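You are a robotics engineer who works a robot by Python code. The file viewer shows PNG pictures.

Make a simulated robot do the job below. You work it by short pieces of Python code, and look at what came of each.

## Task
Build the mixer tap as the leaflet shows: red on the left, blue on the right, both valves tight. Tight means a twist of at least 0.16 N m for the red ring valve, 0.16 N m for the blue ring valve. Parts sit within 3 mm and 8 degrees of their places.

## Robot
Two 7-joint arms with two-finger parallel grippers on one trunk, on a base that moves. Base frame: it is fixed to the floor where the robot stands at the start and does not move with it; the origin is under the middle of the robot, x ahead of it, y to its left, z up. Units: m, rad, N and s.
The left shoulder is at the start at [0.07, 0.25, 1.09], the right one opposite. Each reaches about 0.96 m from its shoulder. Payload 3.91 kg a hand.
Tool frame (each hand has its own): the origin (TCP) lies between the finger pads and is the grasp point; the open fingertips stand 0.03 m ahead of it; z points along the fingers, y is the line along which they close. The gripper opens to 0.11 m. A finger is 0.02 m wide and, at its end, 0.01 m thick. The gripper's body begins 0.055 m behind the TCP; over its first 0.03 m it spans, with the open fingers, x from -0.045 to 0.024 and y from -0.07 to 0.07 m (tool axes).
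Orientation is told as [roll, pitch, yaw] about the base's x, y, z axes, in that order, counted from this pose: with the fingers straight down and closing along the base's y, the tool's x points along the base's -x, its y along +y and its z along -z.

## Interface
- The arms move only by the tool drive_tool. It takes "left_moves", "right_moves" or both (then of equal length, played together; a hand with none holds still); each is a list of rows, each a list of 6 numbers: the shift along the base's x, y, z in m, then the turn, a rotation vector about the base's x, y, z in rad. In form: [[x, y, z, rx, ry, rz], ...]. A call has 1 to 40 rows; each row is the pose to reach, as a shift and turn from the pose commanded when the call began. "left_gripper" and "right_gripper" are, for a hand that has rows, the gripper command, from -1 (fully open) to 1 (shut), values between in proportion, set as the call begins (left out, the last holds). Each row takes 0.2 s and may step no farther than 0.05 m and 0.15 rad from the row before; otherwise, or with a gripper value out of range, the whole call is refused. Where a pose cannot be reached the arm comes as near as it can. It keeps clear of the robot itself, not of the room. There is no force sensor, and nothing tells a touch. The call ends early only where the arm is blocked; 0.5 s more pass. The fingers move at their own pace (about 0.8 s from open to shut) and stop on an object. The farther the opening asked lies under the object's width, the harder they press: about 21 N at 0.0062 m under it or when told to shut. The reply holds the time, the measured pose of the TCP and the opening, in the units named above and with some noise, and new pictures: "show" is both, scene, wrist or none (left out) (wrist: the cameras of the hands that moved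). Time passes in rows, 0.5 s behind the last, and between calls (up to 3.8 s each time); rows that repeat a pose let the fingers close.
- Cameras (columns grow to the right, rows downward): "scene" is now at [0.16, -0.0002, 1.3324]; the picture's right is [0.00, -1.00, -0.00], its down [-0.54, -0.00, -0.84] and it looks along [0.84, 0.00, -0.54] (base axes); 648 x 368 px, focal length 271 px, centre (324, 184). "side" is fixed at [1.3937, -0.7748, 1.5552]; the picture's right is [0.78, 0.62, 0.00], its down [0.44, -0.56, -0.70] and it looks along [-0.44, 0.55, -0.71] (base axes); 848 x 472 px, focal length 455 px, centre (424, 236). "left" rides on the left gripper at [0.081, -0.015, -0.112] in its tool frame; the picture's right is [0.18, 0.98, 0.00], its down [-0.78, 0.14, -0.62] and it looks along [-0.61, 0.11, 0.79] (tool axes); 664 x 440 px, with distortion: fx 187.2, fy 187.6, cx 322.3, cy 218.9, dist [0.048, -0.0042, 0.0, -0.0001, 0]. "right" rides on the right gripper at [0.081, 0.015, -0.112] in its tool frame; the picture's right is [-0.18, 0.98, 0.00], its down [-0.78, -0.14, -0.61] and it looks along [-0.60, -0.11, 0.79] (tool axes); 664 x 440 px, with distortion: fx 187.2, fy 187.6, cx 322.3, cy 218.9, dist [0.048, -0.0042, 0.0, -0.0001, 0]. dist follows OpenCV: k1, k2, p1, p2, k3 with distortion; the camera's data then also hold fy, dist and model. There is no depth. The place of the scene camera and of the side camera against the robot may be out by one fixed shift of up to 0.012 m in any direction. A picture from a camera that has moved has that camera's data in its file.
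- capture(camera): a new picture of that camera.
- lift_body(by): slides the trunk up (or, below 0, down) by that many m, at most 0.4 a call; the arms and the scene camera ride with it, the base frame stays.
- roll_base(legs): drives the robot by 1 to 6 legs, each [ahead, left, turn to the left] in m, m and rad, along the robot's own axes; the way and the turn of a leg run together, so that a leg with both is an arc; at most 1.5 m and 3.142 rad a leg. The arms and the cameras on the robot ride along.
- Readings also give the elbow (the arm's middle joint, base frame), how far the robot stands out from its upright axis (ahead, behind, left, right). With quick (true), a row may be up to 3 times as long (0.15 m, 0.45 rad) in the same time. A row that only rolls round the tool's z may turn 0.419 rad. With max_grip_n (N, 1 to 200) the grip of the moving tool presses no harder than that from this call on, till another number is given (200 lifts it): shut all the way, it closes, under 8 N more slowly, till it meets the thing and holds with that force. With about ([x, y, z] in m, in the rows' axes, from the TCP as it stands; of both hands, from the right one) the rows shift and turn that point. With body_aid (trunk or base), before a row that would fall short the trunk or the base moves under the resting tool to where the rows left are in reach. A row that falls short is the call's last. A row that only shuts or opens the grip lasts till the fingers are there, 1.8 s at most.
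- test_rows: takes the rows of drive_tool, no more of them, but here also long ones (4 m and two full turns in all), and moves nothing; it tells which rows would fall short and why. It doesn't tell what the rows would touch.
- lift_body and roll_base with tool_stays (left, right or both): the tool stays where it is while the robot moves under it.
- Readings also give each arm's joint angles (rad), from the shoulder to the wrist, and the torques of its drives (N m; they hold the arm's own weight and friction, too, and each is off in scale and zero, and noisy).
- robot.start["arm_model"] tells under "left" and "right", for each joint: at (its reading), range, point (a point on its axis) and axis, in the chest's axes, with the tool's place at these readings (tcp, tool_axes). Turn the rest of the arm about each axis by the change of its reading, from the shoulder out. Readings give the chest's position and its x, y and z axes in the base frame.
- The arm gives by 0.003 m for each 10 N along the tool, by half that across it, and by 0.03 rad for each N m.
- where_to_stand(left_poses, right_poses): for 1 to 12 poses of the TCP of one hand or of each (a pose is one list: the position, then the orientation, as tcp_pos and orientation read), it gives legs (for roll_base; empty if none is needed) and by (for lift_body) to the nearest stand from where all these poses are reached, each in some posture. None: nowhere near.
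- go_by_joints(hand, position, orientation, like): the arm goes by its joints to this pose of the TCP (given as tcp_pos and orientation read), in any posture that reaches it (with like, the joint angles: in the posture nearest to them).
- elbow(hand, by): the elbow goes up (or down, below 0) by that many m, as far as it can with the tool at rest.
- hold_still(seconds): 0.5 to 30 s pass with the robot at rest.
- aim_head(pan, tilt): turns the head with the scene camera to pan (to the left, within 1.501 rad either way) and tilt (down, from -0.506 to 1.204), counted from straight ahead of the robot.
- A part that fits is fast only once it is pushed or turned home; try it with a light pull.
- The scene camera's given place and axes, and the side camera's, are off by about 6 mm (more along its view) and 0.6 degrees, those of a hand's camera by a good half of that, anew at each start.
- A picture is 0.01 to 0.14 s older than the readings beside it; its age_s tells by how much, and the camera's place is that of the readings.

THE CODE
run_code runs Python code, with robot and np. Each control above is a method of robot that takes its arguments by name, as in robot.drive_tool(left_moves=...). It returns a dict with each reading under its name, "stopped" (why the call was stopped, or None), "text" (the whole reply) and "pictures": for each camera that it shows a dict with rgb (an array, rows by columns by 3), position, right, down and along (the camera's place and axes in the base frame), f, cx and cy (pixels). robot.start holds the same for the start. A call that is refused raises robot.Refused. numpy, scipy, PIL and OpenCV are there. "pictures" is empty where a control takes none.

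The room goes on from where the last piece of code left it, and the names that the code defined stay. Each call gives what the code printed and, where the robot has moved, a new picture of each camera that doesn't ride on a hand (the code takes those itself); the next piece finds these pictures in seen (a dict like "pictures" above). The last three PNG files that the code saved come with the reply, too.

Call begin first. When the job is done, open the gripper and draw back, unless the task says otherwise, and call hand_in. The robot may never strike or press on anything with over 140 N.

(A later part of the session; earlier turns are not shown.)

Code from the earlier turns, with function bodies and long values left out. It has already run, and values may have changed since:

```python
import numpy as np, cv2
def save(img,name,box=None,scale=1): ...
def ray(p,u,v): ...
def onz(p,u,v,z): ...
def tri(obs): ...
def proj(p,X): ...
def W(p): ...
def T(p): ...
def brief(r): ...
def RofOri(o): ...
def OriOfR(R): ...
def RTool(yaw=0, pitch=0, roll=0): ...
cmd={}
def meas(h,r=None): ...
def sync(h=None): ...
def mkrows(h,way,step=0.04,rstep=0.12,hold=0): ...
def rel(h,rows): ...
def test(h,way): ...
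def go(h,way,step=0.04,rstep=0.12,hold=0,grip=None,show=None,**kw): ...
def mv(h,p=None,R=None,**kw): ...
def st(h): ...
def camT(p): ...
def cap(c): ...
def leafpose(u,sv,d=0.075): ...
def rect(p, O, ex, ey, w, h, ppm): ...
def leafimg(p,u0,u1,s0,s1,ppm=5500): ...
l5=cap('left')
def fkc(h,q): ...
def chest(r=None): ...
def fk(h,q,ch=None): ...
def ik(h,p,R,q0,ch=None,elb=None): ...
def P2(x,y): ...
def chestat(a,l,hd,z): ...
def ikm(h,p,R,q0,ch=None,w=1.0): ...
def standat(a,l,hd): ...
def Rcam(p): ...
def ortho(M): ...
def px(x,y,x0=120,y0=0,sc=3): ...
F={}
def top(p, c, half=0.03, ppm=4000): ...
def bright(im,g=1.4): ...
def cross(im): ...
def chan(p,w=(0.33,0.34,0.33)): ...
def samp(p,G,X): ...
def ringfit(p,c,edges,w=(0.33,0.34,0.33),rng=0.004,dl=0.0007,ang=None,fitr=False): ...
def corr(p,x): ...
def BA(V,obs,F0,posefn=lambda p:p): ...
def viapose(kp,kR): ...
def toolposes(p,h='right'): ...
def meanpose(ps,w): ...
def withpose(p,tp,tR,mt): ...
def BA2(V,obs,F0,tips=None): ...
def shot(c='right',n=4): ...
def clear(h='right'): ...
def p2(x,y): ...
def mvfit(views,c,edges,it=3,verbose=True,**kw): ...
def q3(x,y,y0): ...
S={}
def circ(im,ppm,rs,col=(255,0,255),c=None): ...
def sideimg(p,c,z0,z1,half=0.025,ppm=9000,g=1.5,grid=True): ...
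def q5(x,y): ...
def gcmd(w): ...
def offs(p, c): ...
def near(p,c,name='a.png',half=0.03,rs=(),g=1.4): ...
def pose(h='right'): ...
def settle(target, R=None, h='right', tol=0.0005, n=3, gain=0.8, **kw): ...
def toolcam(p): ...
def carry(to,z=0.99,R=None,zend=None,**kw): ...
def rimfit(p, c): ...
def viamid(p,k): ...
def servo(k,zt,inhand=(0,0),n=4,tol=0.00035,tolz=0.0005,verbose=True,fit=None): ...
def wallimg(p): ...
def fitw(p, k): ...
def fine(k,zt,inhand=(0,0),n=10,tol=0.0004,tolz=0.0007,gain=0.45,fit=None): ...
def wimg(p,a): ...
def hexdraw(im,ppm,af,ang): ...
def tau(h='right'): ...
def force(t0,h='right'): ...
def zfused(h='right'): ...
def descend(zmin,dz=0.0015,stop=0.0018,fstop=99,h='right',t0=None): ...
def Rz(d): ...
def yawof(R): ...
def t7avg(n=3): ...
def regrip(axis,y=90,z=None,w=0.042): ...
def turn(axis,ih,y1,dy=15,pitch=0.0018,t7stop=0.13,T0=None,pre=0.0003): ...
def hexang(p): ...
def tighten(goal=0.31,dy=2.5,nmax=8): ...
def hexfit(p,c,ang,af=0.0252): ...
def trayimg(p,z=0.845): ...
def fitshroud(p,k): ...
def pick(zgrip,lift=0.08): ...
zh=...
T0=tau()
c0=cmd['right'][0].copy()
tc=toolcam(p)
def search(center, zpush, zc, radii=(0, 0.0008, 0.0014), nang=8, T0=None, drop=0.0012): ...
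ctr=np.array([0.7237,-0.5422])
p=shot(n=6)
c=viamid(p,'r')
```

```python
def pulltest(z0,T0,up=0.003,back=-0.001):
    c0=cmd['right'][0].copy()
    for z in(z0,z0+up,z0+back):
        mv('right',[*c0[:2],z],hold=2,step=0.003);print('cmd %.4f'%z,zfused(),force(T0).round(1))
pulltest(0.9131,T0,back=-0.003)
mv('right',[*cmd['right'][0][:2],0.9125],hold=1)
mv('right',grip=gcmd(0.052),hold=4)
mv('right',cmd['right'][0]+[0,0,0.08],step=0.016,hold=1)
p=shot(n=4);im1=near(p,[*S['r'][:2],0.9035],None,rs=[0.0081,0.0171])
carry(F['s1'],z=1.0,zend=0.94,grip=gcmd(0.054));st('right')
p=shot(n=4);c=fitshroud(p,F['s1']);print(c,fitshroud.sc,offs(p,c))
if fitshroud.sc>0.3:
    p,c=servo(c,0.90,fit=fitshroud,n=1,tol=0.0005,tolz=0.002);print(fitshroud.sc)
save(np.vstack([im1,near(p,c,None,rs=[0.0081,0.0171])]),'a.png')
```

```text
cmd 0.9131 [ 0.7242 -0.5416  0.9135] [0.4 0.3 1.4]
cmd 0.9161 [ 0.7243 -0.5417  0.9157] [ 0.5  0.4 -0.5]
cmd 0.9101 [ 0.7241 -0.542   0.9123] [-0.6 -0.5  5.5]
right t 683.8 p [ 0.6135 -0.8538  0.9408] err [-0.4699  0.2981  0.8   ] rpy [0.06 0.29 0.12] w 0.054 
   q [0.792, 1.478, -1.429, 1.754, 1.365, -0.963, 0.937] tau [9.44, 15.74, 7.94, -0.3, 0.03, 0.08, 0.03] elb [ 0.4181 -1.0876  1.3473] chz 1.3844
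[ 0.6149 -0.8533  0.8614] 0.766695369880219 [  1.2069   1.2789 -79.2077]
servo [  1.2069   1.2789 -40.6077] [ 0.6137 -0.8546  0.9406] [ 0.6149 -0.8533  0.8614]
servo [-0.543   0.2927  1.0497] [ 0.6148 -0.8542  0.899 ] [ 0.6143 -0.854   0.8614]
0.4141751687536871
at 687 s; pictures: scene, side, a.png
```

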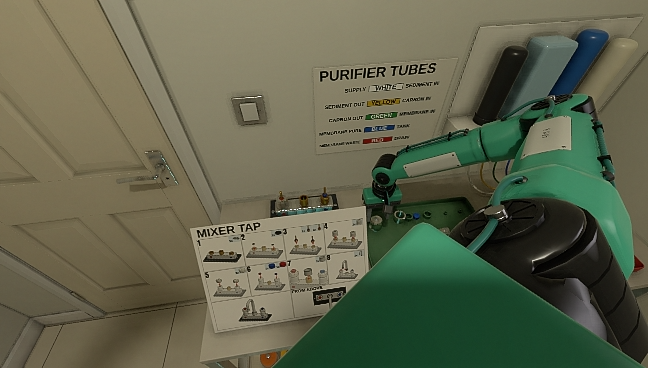

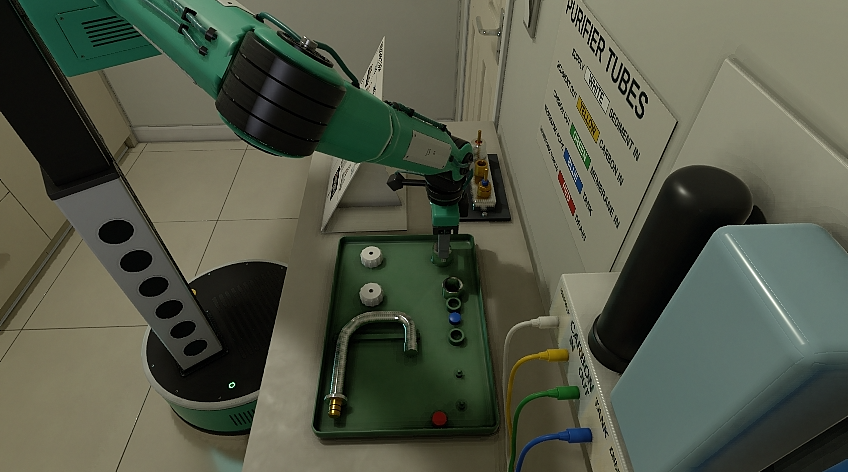

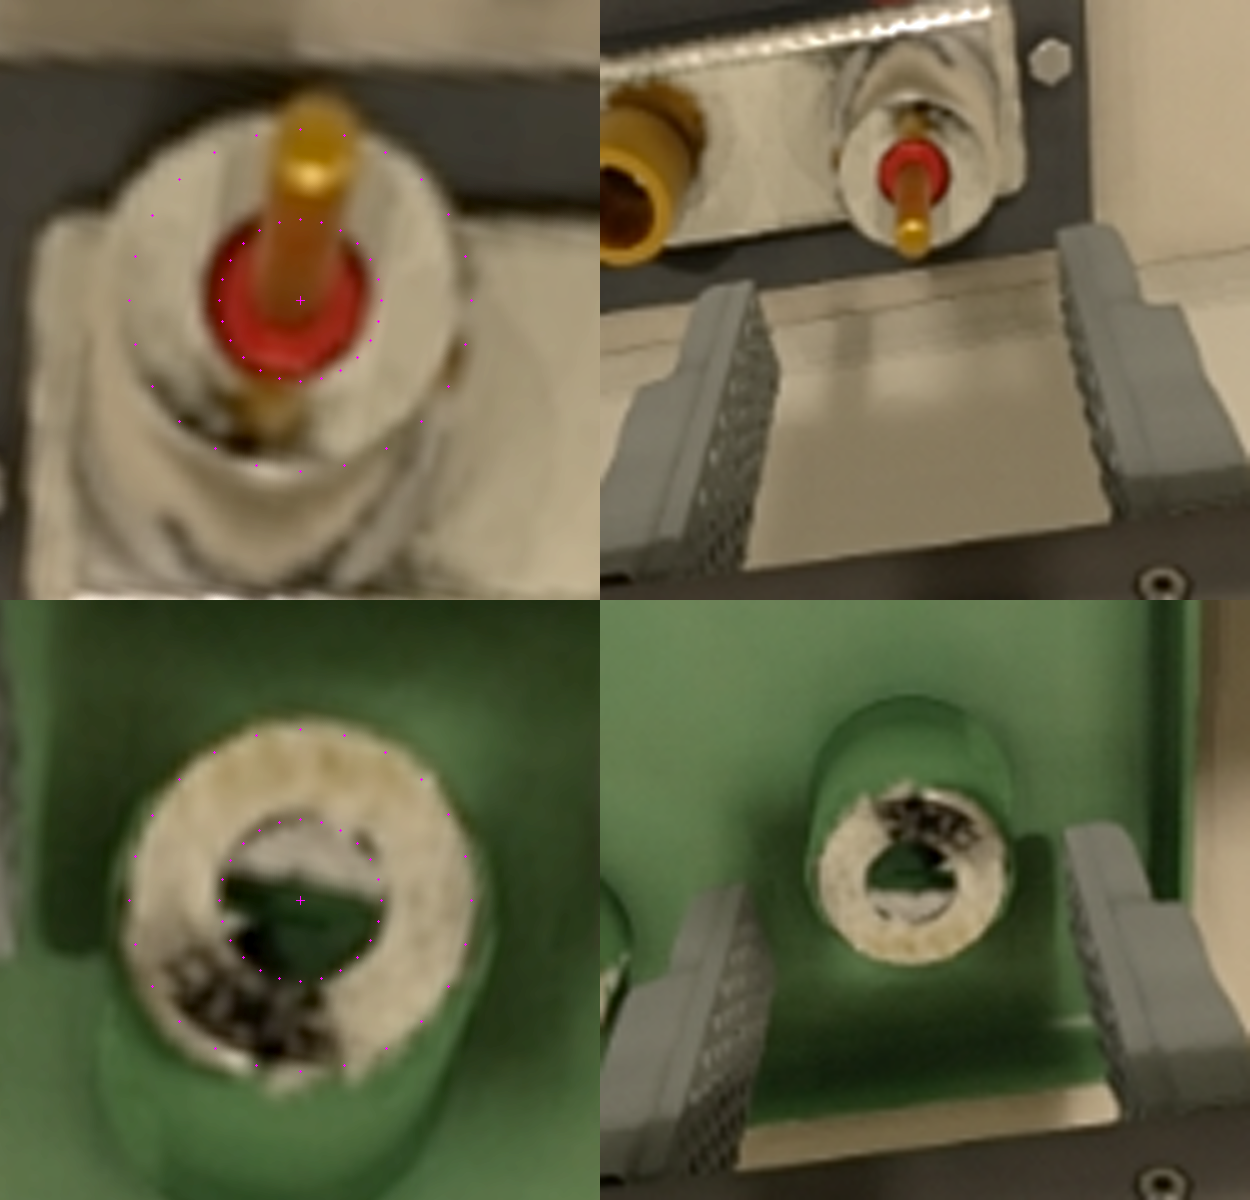

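```python
mv('right',cmd['right'][0]+[0,0.0002,0.871-p['P'][2]],step=0.008,hold=2)
p=shot(n=4);c=fitshroud(p,c);print(fitshroud.sc,offs(p,c))
if fitshroud.sc>0.25 and np.abs(offs(p,c)[:2]).max()<2.5:
    pg,p=pick(0.871);zh=0.8614-pg['P'][2];tc=toolcam(p);print(zh)
    im1=near(tc,[0,0,zh],None,rs=[0.0081,0.0171])
    carry(S['b'],z=1.005,zend=0.995);st('right')
    p=shot(n=6);tc=toolcam(p)
    save(np.vstack([im1,near(tc,[0,0,zh],None,rs=[0.0081,0.0171])]),'a.png')
```

```text
0.24490866046966037 [ 0.8063 -1.1552 -9.6486]
at 688 s; pictures: scene, side
```

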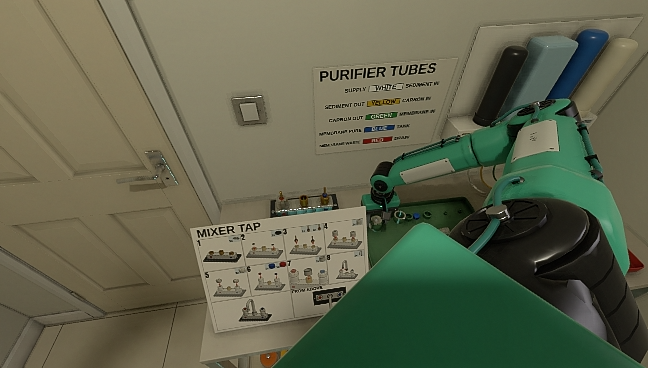

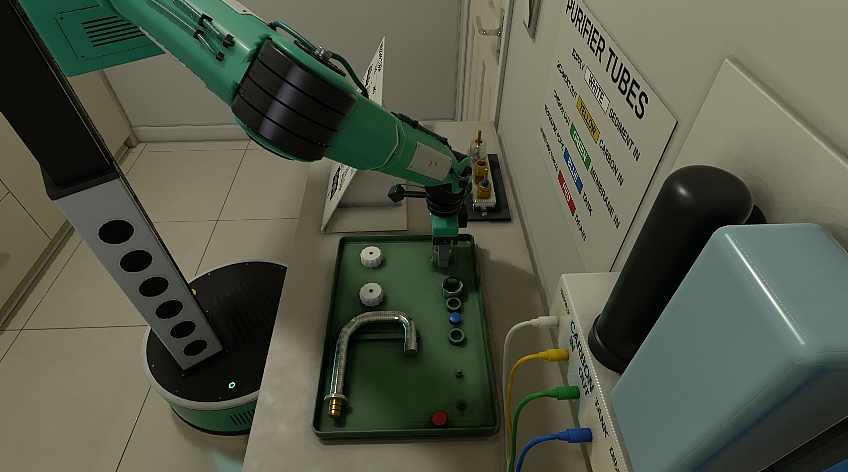

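```python
_=near(toolcam(p),[0,0,0.8614-p['P'][2]],rs=[0.0081,0.0171])
```

```text
at 688 s; pictures: a.png
```

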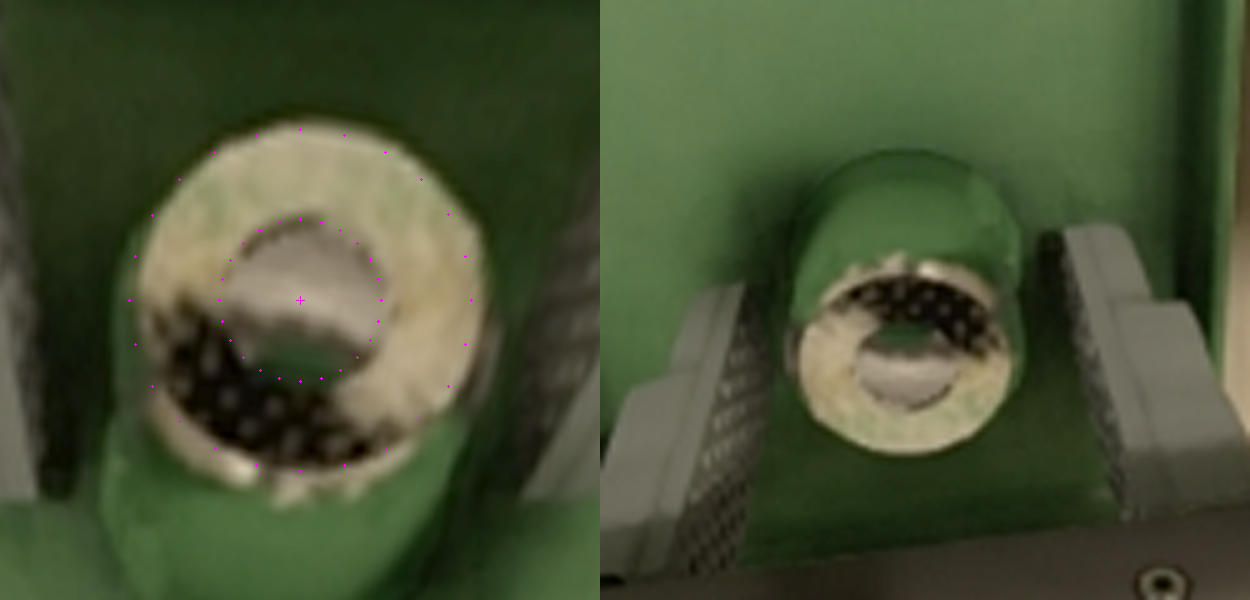

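```python
mv('right',cmd['right'][0]+[0,-0.0008,0],hold=1)
pg,p=pick(0.871);zh=0.8614-pg['P'][2];tc=toolcam(p);print(zh)
im1=near(tc,[0,0,zh],None,rs=[0.0081,0.0171])
carry(S['b'],z=1.005,zend=0.995);st('right')
p=shot(n=6);tc=toolcam(p)
save(np.vstack([im1,near(tc,[0,0,zh],None,rs=[0.0081,0.0171])]),'a.png')
```

```text
right t 692.0 p [ 0.6153 -0.8542  0.8705] err [ 0.3054 -0.5436 -0.942 ] rpy [0.06 0.4  0.01] w 0.0391 
   q [0.764, 1.363, -1.522, 1.611, 1.34, -0.845, 0.934] tau [9.88, 16.02, 7.03, -0.11, -0.01, 0.17, 0.07] elb [ 0.4328 -1.0655  1.3104] chz 1.3845
w 0.0391
-0.009317650086428153
right t 696.8 p [ 0.7203 -0.6919  0.9949] err [-1.1265  0.1722 -0.1   ] rpy [0.06 0.4  0.01] w 0.0391 
   q [1.061, 1.103, -1.363, 1.456, 1.377, -1.297, 0.956] tau [19.0, 9.13, 9.4, -0.17, 0.07, 0.08, 0.02] elb [ 0.4997 -0.9744  1.2907] chz 1.384
at 697 s; pictures: scene, side, a.png
```

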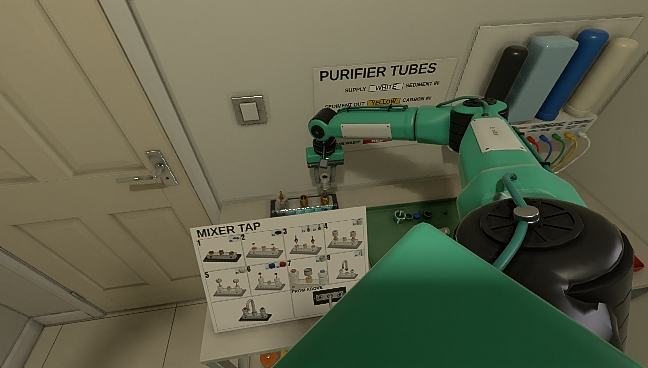

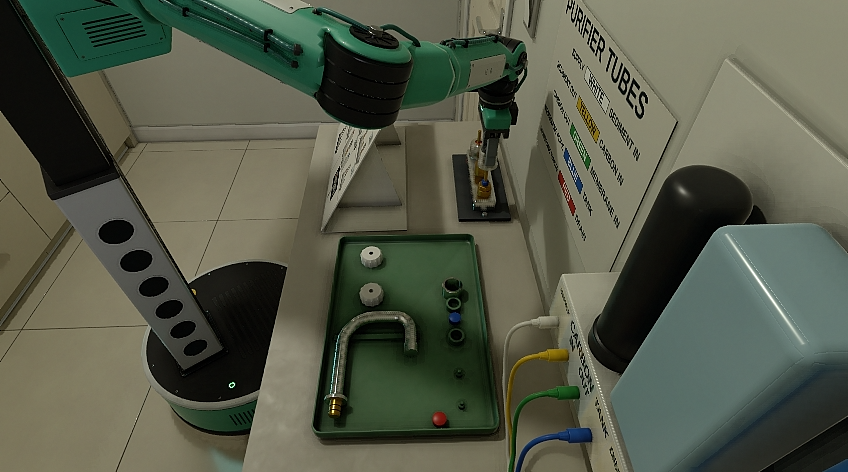

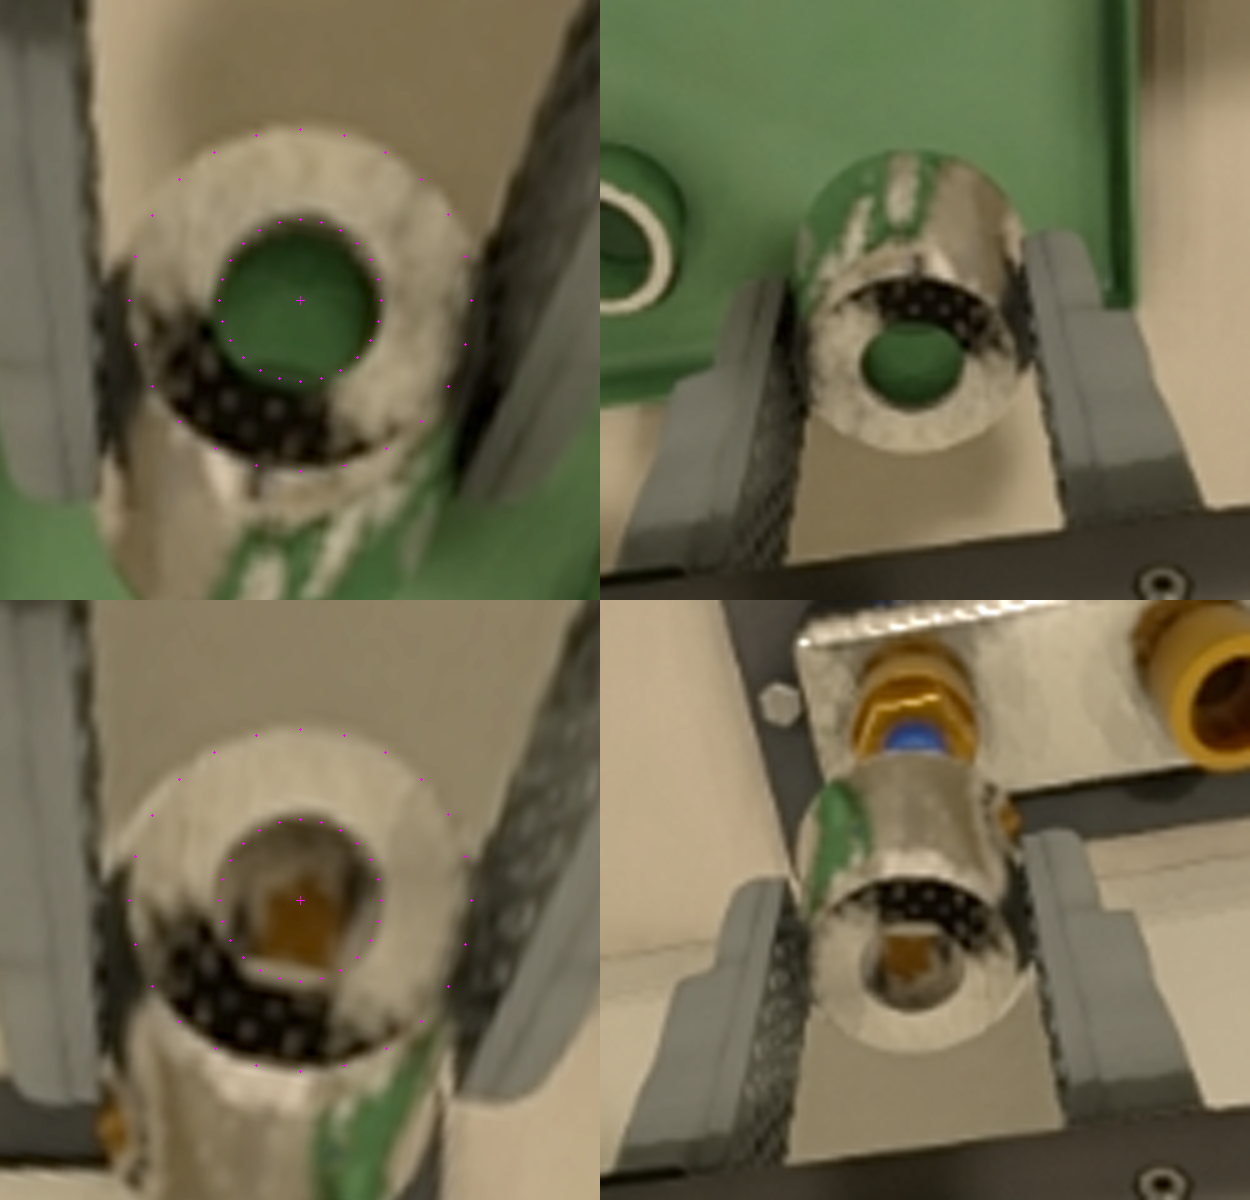

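```python
ih=np.array([-0.0003,0.0003])
p,c=servo('b',0.992,ih,n=1,tol=0.0007,tolz=0.002)
mv('right',cmd['right'][0]+[0,0,-0.04],step=0.01,hold=2)
p,c,ok=fine('b',0.946,ih,tol=0.0005,tolz=0.0015)
T0=tau()
if descend(0.933,dz=0.003,stop=0.002,fstop=3,t0=T0):
    p,c,ok=fine('b',0.932,ih,tol=0.0004,tolz=0.001)
    if not descend(0.926,dz=0.002,stop=0.002,fstop=3,t0=T0):
        ok=search(cmd['right'][0][:2],0.9265,0.929,radii=(0.0008,),T0=T0)
    else: ok=True
    if ok: descend(0.905,dz=0.002,stop=0.0028,fstop=7,t0=T0)
p=shot(n=6);c=viamid(p,'b');print(offs(p,c));_=near(p,[c[0],c[1],p['P'][2]+zh],rs=[0.0081,0.0171])
```

```text
servo [ 1.0202  0.6599 -2.5487] [ 0.7209 -0.6925  0.9945] [ 0.7217 -0.6915  0.882 ]
servo [ 0.2665 -0.1177 -0.556 ] [ 0.7222 -0.6919  0.9926] [ 0.7221 -0.6917  0.882 ]
fine [ 0.19  0.36 -5.46]; fine [-0.29 -0.37 -1.21]; 
z 0.9456 P [ 0.7223 -0.6911  0.9447] err [-0.2  0.2 -1. ] F [-0.5 -0.1  0.2] t7 0.07
z 0.9426 P [ 0.7228 -0.6911  0.9421] err [ 0.4  0.2 -0.5] F [-0.3 -0.3  0.6] t7 0.03
z 0.9396 P [ 0.722  -0.693   0.9394] err [-0.4 -1.7 -0.2] F [-0.4 -0.2  0.5] t7 0.04
z 0.9366 P [ 0.7207 -0.6924  0.9363] err [-1.7 -1.1 -0.3] F [-0.3 -0.1  0.3] t7 0.01
z 0.9336 P [ 0.7225 -0.6917  0.9334] err [ 0.1 -0.4 -0.2] F [-0.1 -0.2  0.6] t7 0.04
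z 0.9330 P [ 0.7226 -0.6915  0.9331] err [ 0.2 -0.2  0.1] F [-0.  -0.1  0.2] t7 0.05
fine [-0.77 -0.51 -1.03]; fine [-0.35 -0.16  0.21]; 
z 0.9303 P [ 0.723  -0.6914  0.9305] err [0.9 0.2 0.2] F [-0.2 -0.1  0.4] t7 0.05
z 0.9283 P [ 0.7229 -0.6907  0.9292] err [0.8 0.9 0.9] F [-0.5 -0.5  1.5] t7 0.03
z 0.9263 P [ 0.7229 -0.6906  0.9292] err [0.9 1.  2.9] F [-0.9 -1.6  5.6] t7 0.07
r 0.8 a 0 [ 0.7235 -0.6907  0.9291] F [-0.4  0.1  5.3]
r 0.8 a 45 [ 0.7224 -0.6913  0.9291] F [-0.6 -1.   3.5]
r 0.8 a 90 [ 0.723  -0.6913  0.9285] F [1.  0.1 4.7]
r 0.8 a 135 [ 0.7219 -0.6909  0.9284] F [ 0.5 -0.6  3.3]
r 0.8 a 180 [ 0.7219 -0.6917  0.9264] F [ 0.1  0.1 -0.5]
z 0.9245 P [ 0.7211 -0.692   0.9242] err [-0.2 -0.4 -0.3] F [-0.2  0.3  0.3] t7 0.05
z 0.9225 P [ 0.7205 -0.6933  0.923 ] err [-0.8 -1.7  0.5] F [-0.  -0.3  0.3] t7 0.02
z 0.9205 P [ 0.7199 -0.6917  0.9193] err [-1.4 -0.1 -1.2] F [-0.1  0.2  0.5] t7 0.07
z 0.9185 P [ 0.7205 -0.6914  0.9189] err [-0.7  0.2  0.4] F [-0.3 -0.2  0.3] t7 0.06
z 0.9165 P [ 0.7221 -0.6923  0.9166] err [ 0.8 -0.8  0.1] F [0.1 0.1 0.1] t7 0.03
z 0.9145 P [ 0.7212 -0.6934  0.9144] err [-0.  -1.8 -0.1] F [ 0.5  0.1 -1.2] t7 0.0
z 0.9125 P [ 0.7216 -0.6916  0.9127] err [ 0.3 -0.   0.2] F [ 0.  -0.1  0.5] t7 0.05
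z 0.9105 P [ 0.7216 -0.6912  0.9127] err [0.4 0.3 2.2] F [ 0.3 -0.8  4.5] t7 -0.05
z 0.9085 P [ 0.7216 -0.6912  0.9127] err [0.3 0.4 4.2] F [ 1.1 -1.1  9.5] t7 0.08
[ -0.347   -0.4648 -29.5049]
at 720 s; pictures: scene, side, a.png
```

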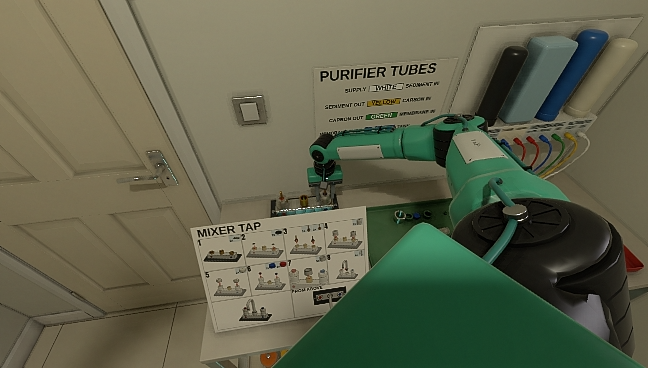

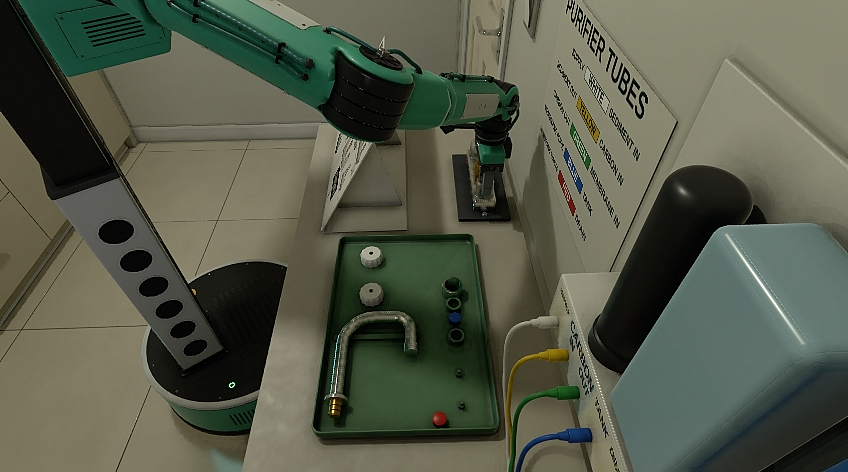

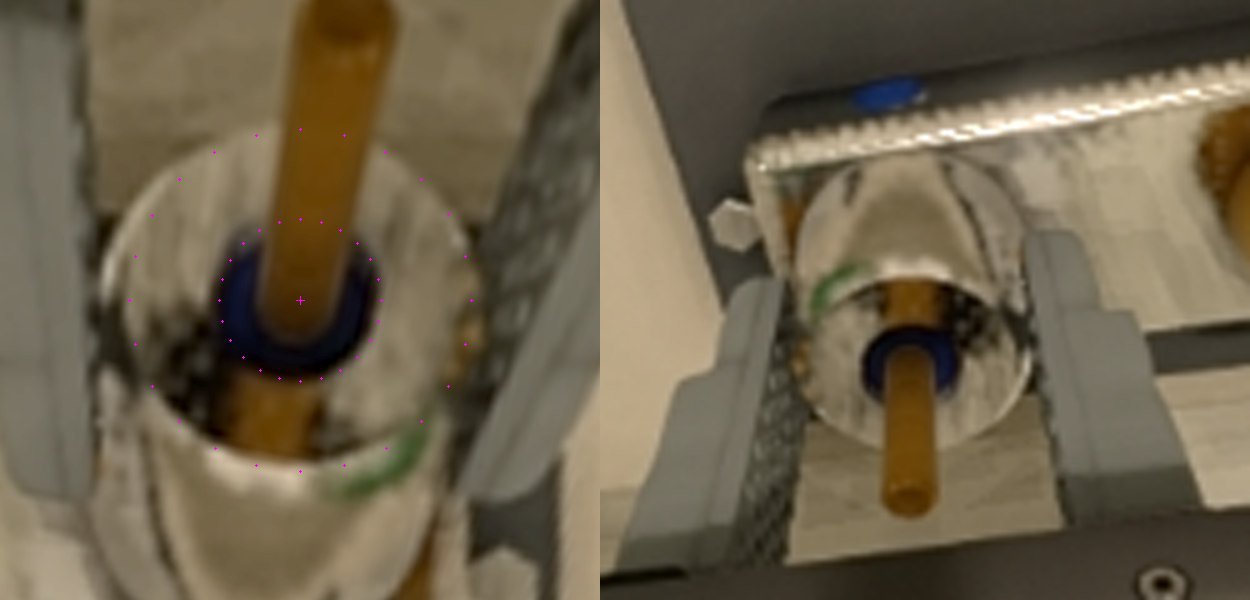

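```python
mv('right',[*cmd['right'][0][:2],0.9125],hold=1)
mv('right',grip=gcmd(0.052),hold=4)
mv('right',cmd['right'][0]+[0,0,0.08],step=0.016,hold=1)
p=shot(n=4);im1=near(p,[*S['b'][:2],0.9035],None,rs=[0.0081,0.0171])
carry(F['h2'],z=1.0,zend=0.93,grip=gcmd(0.062));st('right')
def fithandle(p,k):
    c,scv,_=ringfit(p,np.array([k[0],k[1],0.8477]),[(0.0039,1)],rng=0.0028);fithandle.sc=scv;return c
p=shot(n=4);c=fithandle(p,F['h2']);print(c,fithandle.sc,offs(p,c))
save(np.vstack([im1,near(p,c,None,rs=[0.0039,0.02],g=0.9)]),'a.png')
save(bright(leafimg(l5,0.255,0.36,0.02,0.07,14000),1.5),'b.png')
```

```text
right t 726.6 p [ 0.4721 -0.9512  0.9287] err [-0.3079 -0.9611 -1.3   ] rpy [0.   0.06 0.24] w 0.0622 
   q [0.7, 1.761, -1.688, 2.039, 1.159, -0.646, 1.077] tau [1.53, 16.88, 4.85, 0.12, 0.08, 0.11, 0.0] elb [ 0.3483 -1.1347  1.4227] chz 1.379
[ 0.4723 -0.9497  0.8477] 0.3412337357966176 [  0.1915   0.9971 -81.54  ]
at 727 s; pictures: scene, side, a.png, b.png
```

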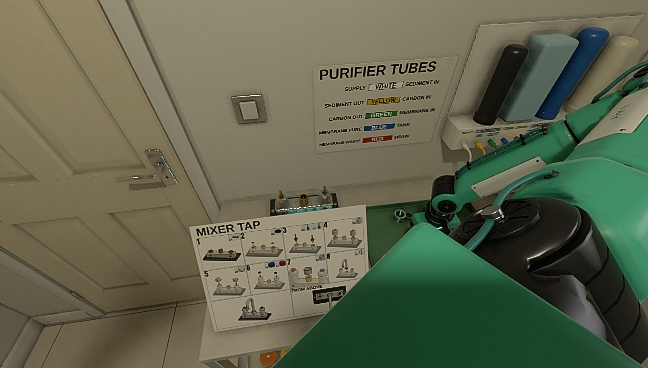

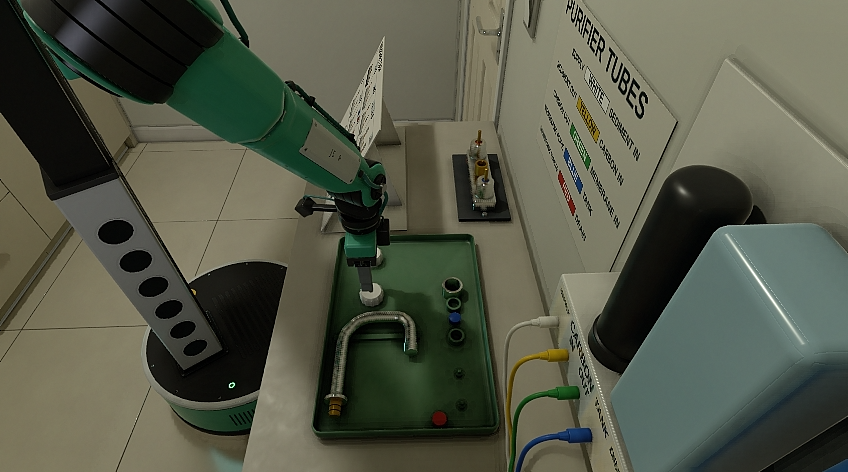

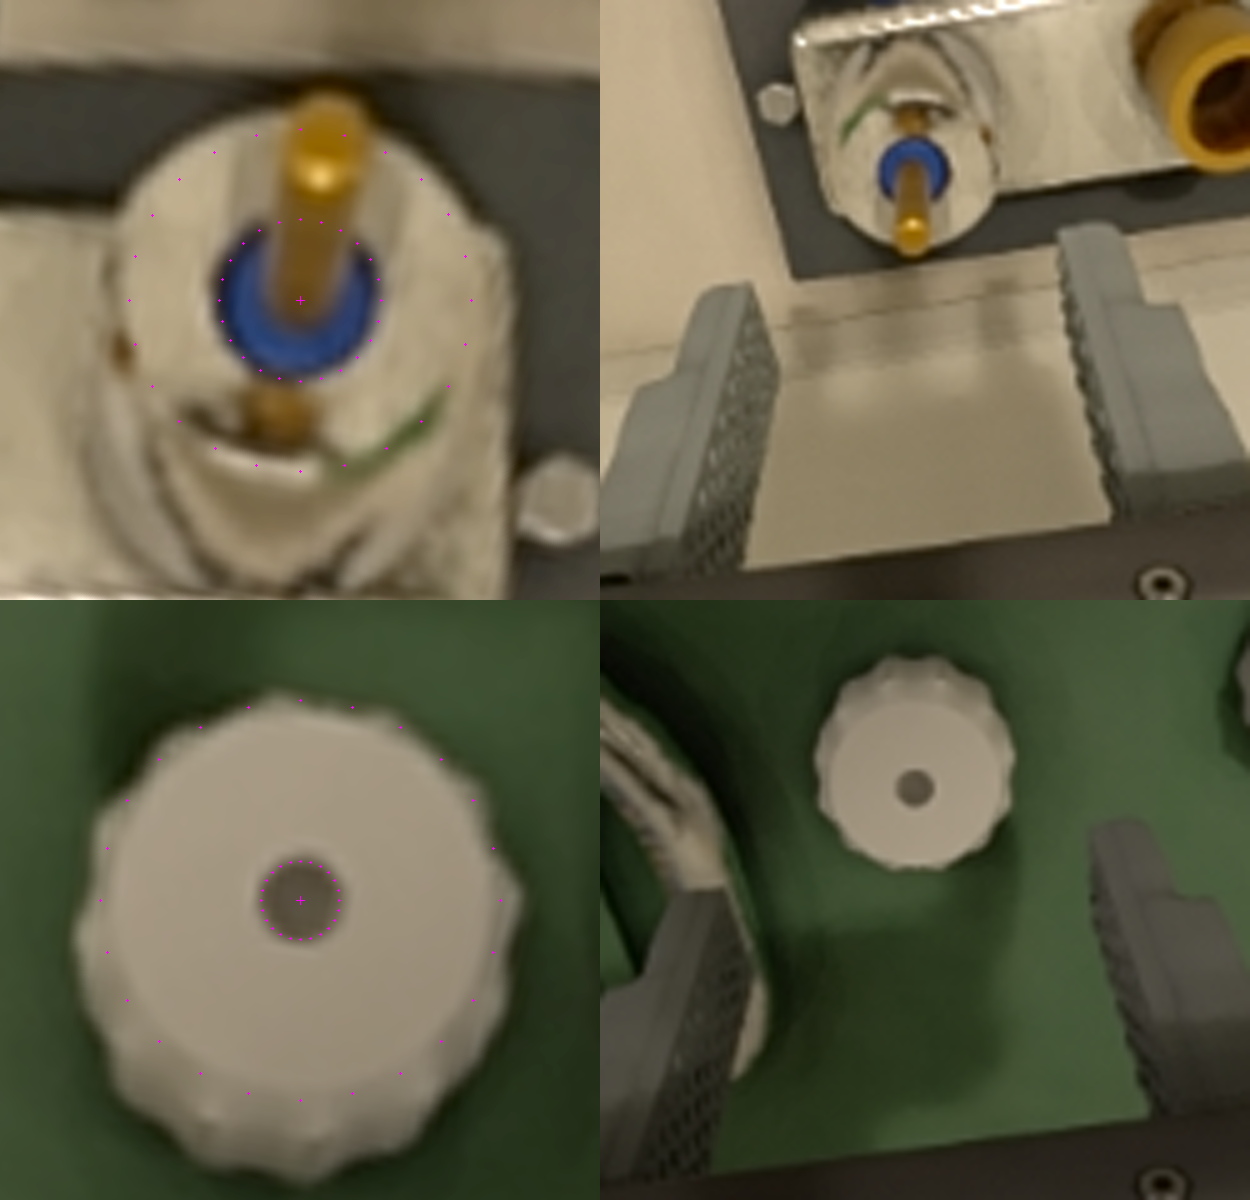

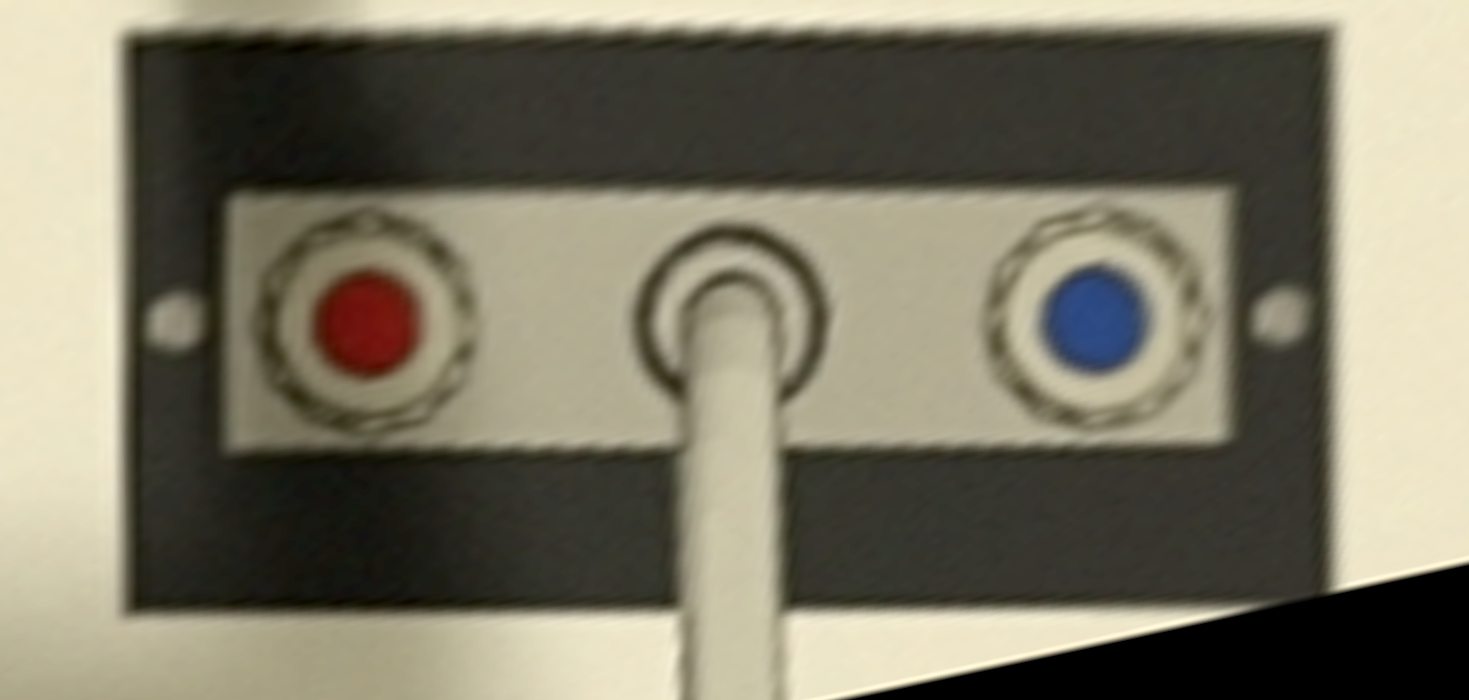

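```python
mv('right',[c[0],c[1],0.89],RTool(5),grip=gcmd(0.056),hold=2,step=0.015)
p,c=servo(c,0.885,fit=fithandle,n=1,tol=0.0005,tolz=0.002);print(fithandle.sc)
if fithandle.sc>0.2:
    mv('right',cmd['right'][0]+[0,0,0.860-p['P'][2]],step=0.008,hold=2)
    p,c=servo(c,0.860,fit=fithandle,n=1,tol=0.0008,tolz=0.001);print(fithandle.sc)
if fithandle.sc>0.2:
    pg,p=pick(0.860);zh=0.8477-pg['P'][2];tc=toolcam(p);print(zh)
    for q in(pg,p):
        ci,scv,rr=ringfit(toolcam(q),[0,0,zh],[(0.0041,1)],rng=0.002,fitr=True);print('in hand',ci*1000,scv,rr)
    _=near(tc,ci,rs=[0.0041,0.019],g=1.0)
```

```text
servo [ 0.4067  0.5464 -5.163 ] [ 0.4722 -0.9506  0.8902] [ 0.4726 -0.95    0.8477]
servo [-0.7192 -0.3173 -0.2698] [ 0.4731 -0.9498  0.8853] [ 0.4724 -0.9501  0.8477]
0.337795528596425
servo [-0.8104  0.1283  0.3248] [ 0.472  -0.9507  0.8597] [ 0.4712 -0.9505  0.8477]
servo [-0.7528  0.0322  0.1887] [ 0.4719 -0.9506  0.8598] [ 0.4711 -0.9506  0.8477]
0.31893210139284284
right t 734.9 p [ 0.4713 -0.9478  0.8598] err [-0.6684  1.3335 -0.092 ] rpy [0.17 0.17 5.11] w 0.0438 
   q [0.634, 1.602, -1.737, 1.899, 1.049, -0.548, 1.105] tau [2.96, 17.72, 3.99, 0.28, -0.06, 0.19, 0.03] elb [ 0.3862 -1.1148  1.3696] chz 1.379
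w 0.0438
-0.012261108882970162
in hand [ -0.2676   0.2232 -12.2611] 0.3055451878381149 [np.float64(0.004225059818282746)]
in hand [ -0.2067   0.2103 -12.2611] 0.4620010251042671 [np.float64(0.004277962837495311)]
at 737 s; pictures: scene, side, a.png
```

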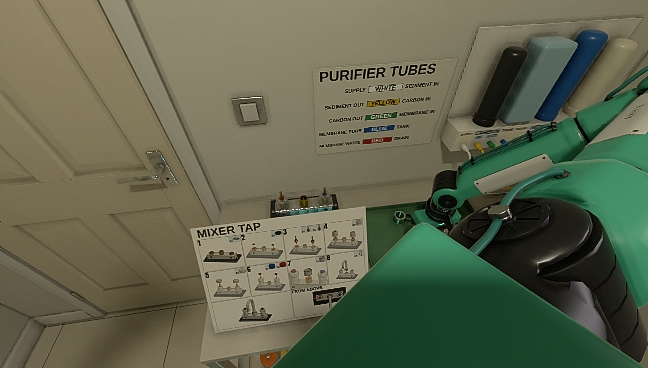

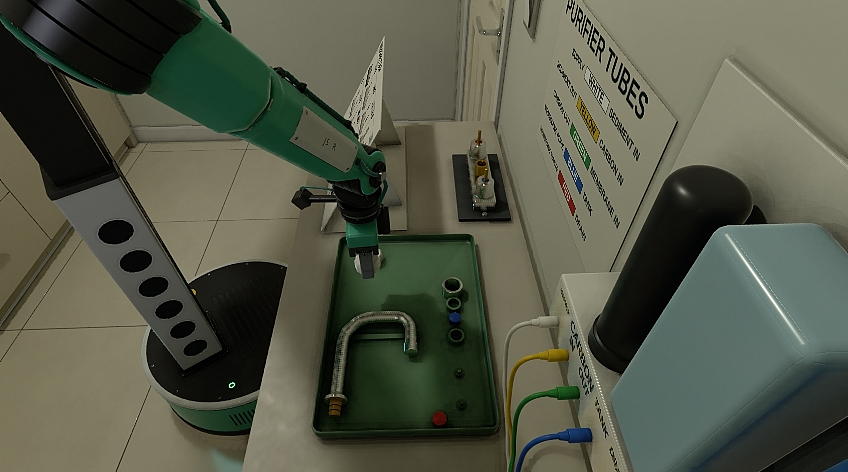

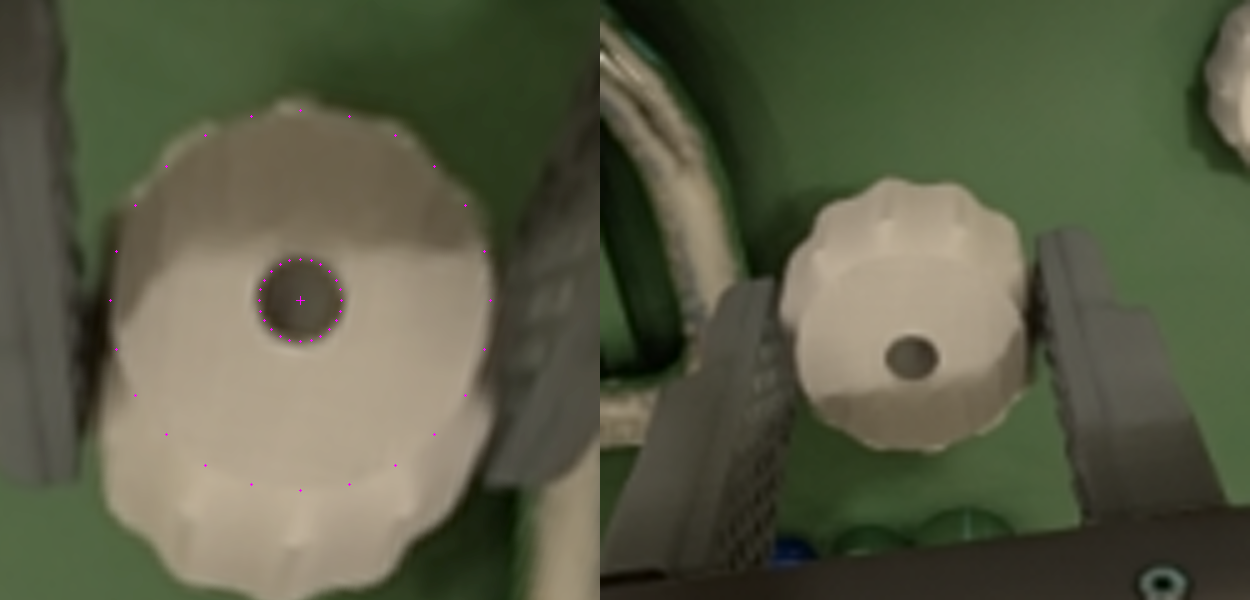

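```python
ih=np.array([-0.0003,0.0002])
carry(S['r'],z=1.0,R=RTool(-1),zend=0.985);st('right')
p,c=servo('r',0.979,ih,n=1,tol=0.0005,tolz=0.001)
p,c,ok=fine('r',0.976,ih,tol=0.0004,tolz=0.001)
T0=tau()
ok=descend(0.964,dz=0.002,stop=0.002,fstop=3,t0=T0)
p=shot(n=6);c=viamid(p,'r');print(offs(p,c));_=near(p,[c[0],c[1],p['P'][2]+zh],rs=[0.0042,0.019],g=1.0)
```

```text
right t 741.2 p [ 0.724  -0.5432  0.9852] err [ 0.2063 -0.8221  0.2   ] rpy [ 0.17  0.17 -0.91] w 0.0438 
   q [1.119, 0.782, -1.361, 1.26, 1.302, -1.358, 1.093] tau [23.42, 5.38, 8.99, 0.43, 0.13, 0.22, -0.02] elb [ 0.5313 -0.8541  1.257 ] chz 1.384
servo [ 1.1461 -0.4715 -5.8242] [ 0.7232 -0.5434  0.9848] [ 0.724  -0.5437  0.882 ]
servo [-0.5805  0.3211  0.403 ] [ 0.7247 -0.5433  0.9786] [ 0.7238 -0.5428  0.882 ]
fine [-0.57  0.32 -2.6 ]; fine [-0.8   0.83 -1.25]; fine [ 0.25 -0.37 -0.7 ]; fine [ 0.38 -0.39 -0.51]; fine [ 0.37 -0.01 -0.27]; 
z 0.9736 P [ 0.7235 -0.544   0.9744] err [-0.9 -1.4  0.7] F [-0.5 -0.3  0.3] t7 0.04
z 0.9716 P [ 0.7233 -0.5438  0.9722] err [-1.1 -1.2  0.6] F [ 0.1  0.  -0.3] t7 0.0
z 0.9696 P [ 0.7242 -0.543   0.9691] err [-0.2 -0.4 -0.5] F [ 0.1  0.3 -0.1] t7 -0.06
z 0.9676 P [ 0.7241 -0.5425  0.9678] err [-0.3  0.2  0.1] F [-0.3  0.9  0.6] t7 0.02
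z 0.9656 P [ 0.7238 -0.5431  0.9667] err [-0.6 -0.5  1. ] F [-0.3  1.3  0.6] t7 0.03
z 0.9640 P [ 0.7244 -0.5436  0.9637] err [ 0.1 -1.  -0.3] F [0.2 1.4 0.8] t7 0.02
[ -0.4682   1.0529 -81.8493]
at 748 s; pictures: scene, side, a.png
```

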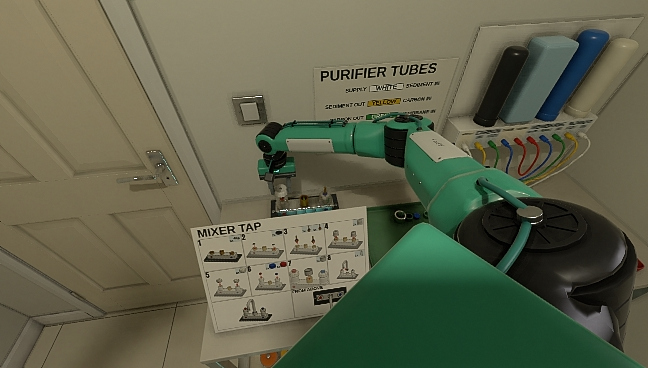

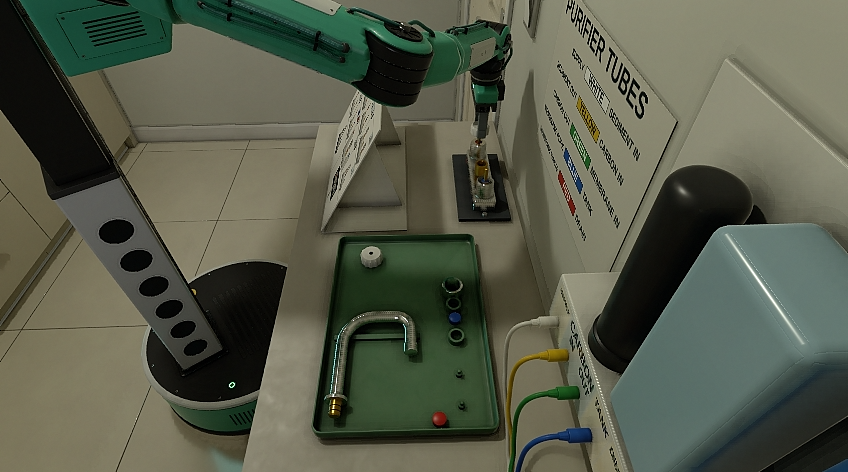

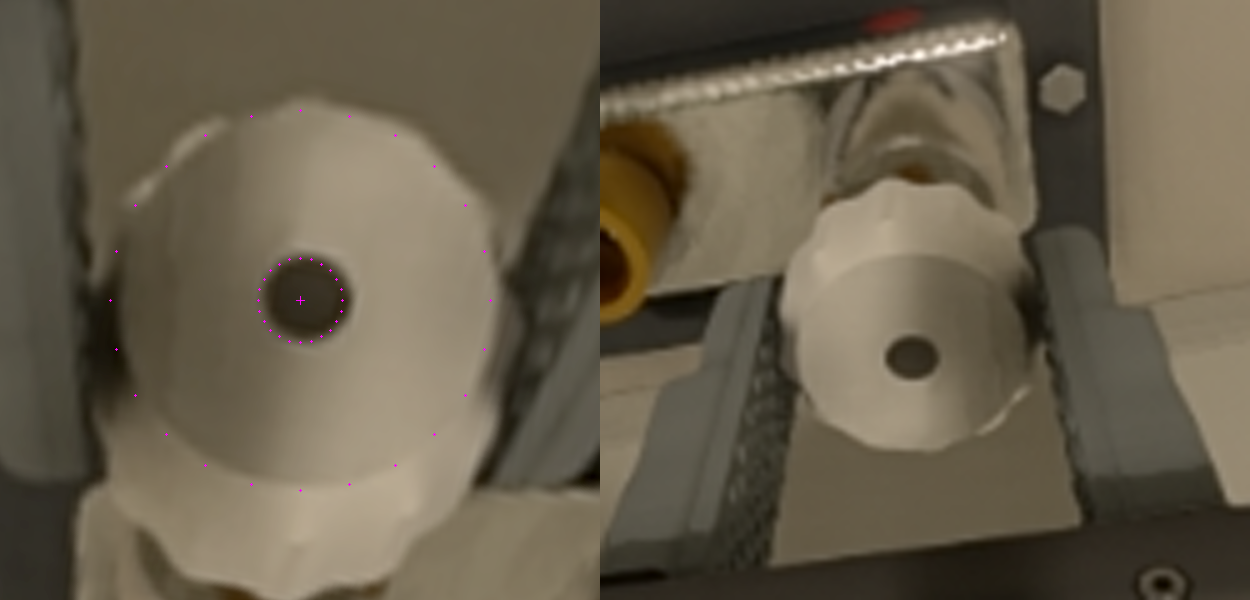

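```python
mv('right',cmd['right'][0]+[0,0.0005,0],hold=0)
ok=descend(0.932,dz=0.002,stop=0.004,fstop=7,t0=T0)
p=shot(n=6);c=viamid(p,'r');print(offs(p,c));_=near(p,[c[0],c[1],p['P'][2]+zh],rs=[0.0042,0.019],g=1.0)
```

```text
z 0.9620 P [ 0.7236 -0.5429  0.9617] err [-0.8 -0.8 -0.3] F [-0.1 -0.2 -0. ] t7 0.0
z 0.9600 P [ 0.7235 -0.5422  0.9588] err [-0.9 -0.  -1.2] F [-0.3 -0.4  0.2] t7 0.04
z 0.9580 P [ 0.7239 -0.5432  0.9583] err [-0.5 -1.   0.3] F [-0.3 -0.2  0.1] t7 -0.02
z 0.9560 P [ 0.7242 -0.5428  0.9558] err [-0.2 -0.7 -0.2] F [-0.1  0.6  0.3] t7 0.07
z 0.9540 P [ 0.7242 -0.5425  0.9532] err [-0.2 -0.4 -0.8] F [-0.3  0.   0.1] t7 0.07
z 0.9520 P [ 0.724  -0.5427  0.9517] err [-0.4 -0.5 -0.3] F [-0.6  0.1  0.8] t7 0.02
z 0.9500 P [ 0.7245 -0.5417  0.9495] err [ 0.1  0.4 -0.5] F [-0.5 -0.3  0.4] t7 0.03
z 0.9480 P [ 0.7239 -0.5431  0.9469] err [-0.5 -0.9 -1.1] F [-0.3 -0.2  0.2] t7 0.01
z 0.9460 P [ 0.724  -0.5422  0.945 ] err [-0.4 -0.1 -1. ] F [-0.3 -0.1  0.8] t7 0.07
z 0.9440 P [ 0.7234 -0.5427  0.9437] err [-0.9 -0.6 -0.3] F [-0.2  0.2  0.3] t7 0.02
z 0.9420 P [ 0.7234 -0.5425  0.9415] err [-1.  -0.3 -0.5] F [-0.3 -0.3  0.6] t7 0.03
z 0.9400 P [ 0.7246 -0.543   0.9406] err [ 0.2 -0.9  0.6] F [-0.3 -0.1  1.5] t7 -0.01
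z 0.9380 P [ 0.7247 -0.5427  0.9406] err [ 0.3 -0.5  2.6] F [ 0.  -1.1  4.9] t7 0.0
z 0.9360 P [ 0.7251 -0.5422  0.9399] err [ 0.7 -0.1  3.9] F [-1.7 -2.   9.5] t7 0.02
[ -0.9405   0.6422 -56.7753]
at 756 s; pictures: scene, side, a.png
```

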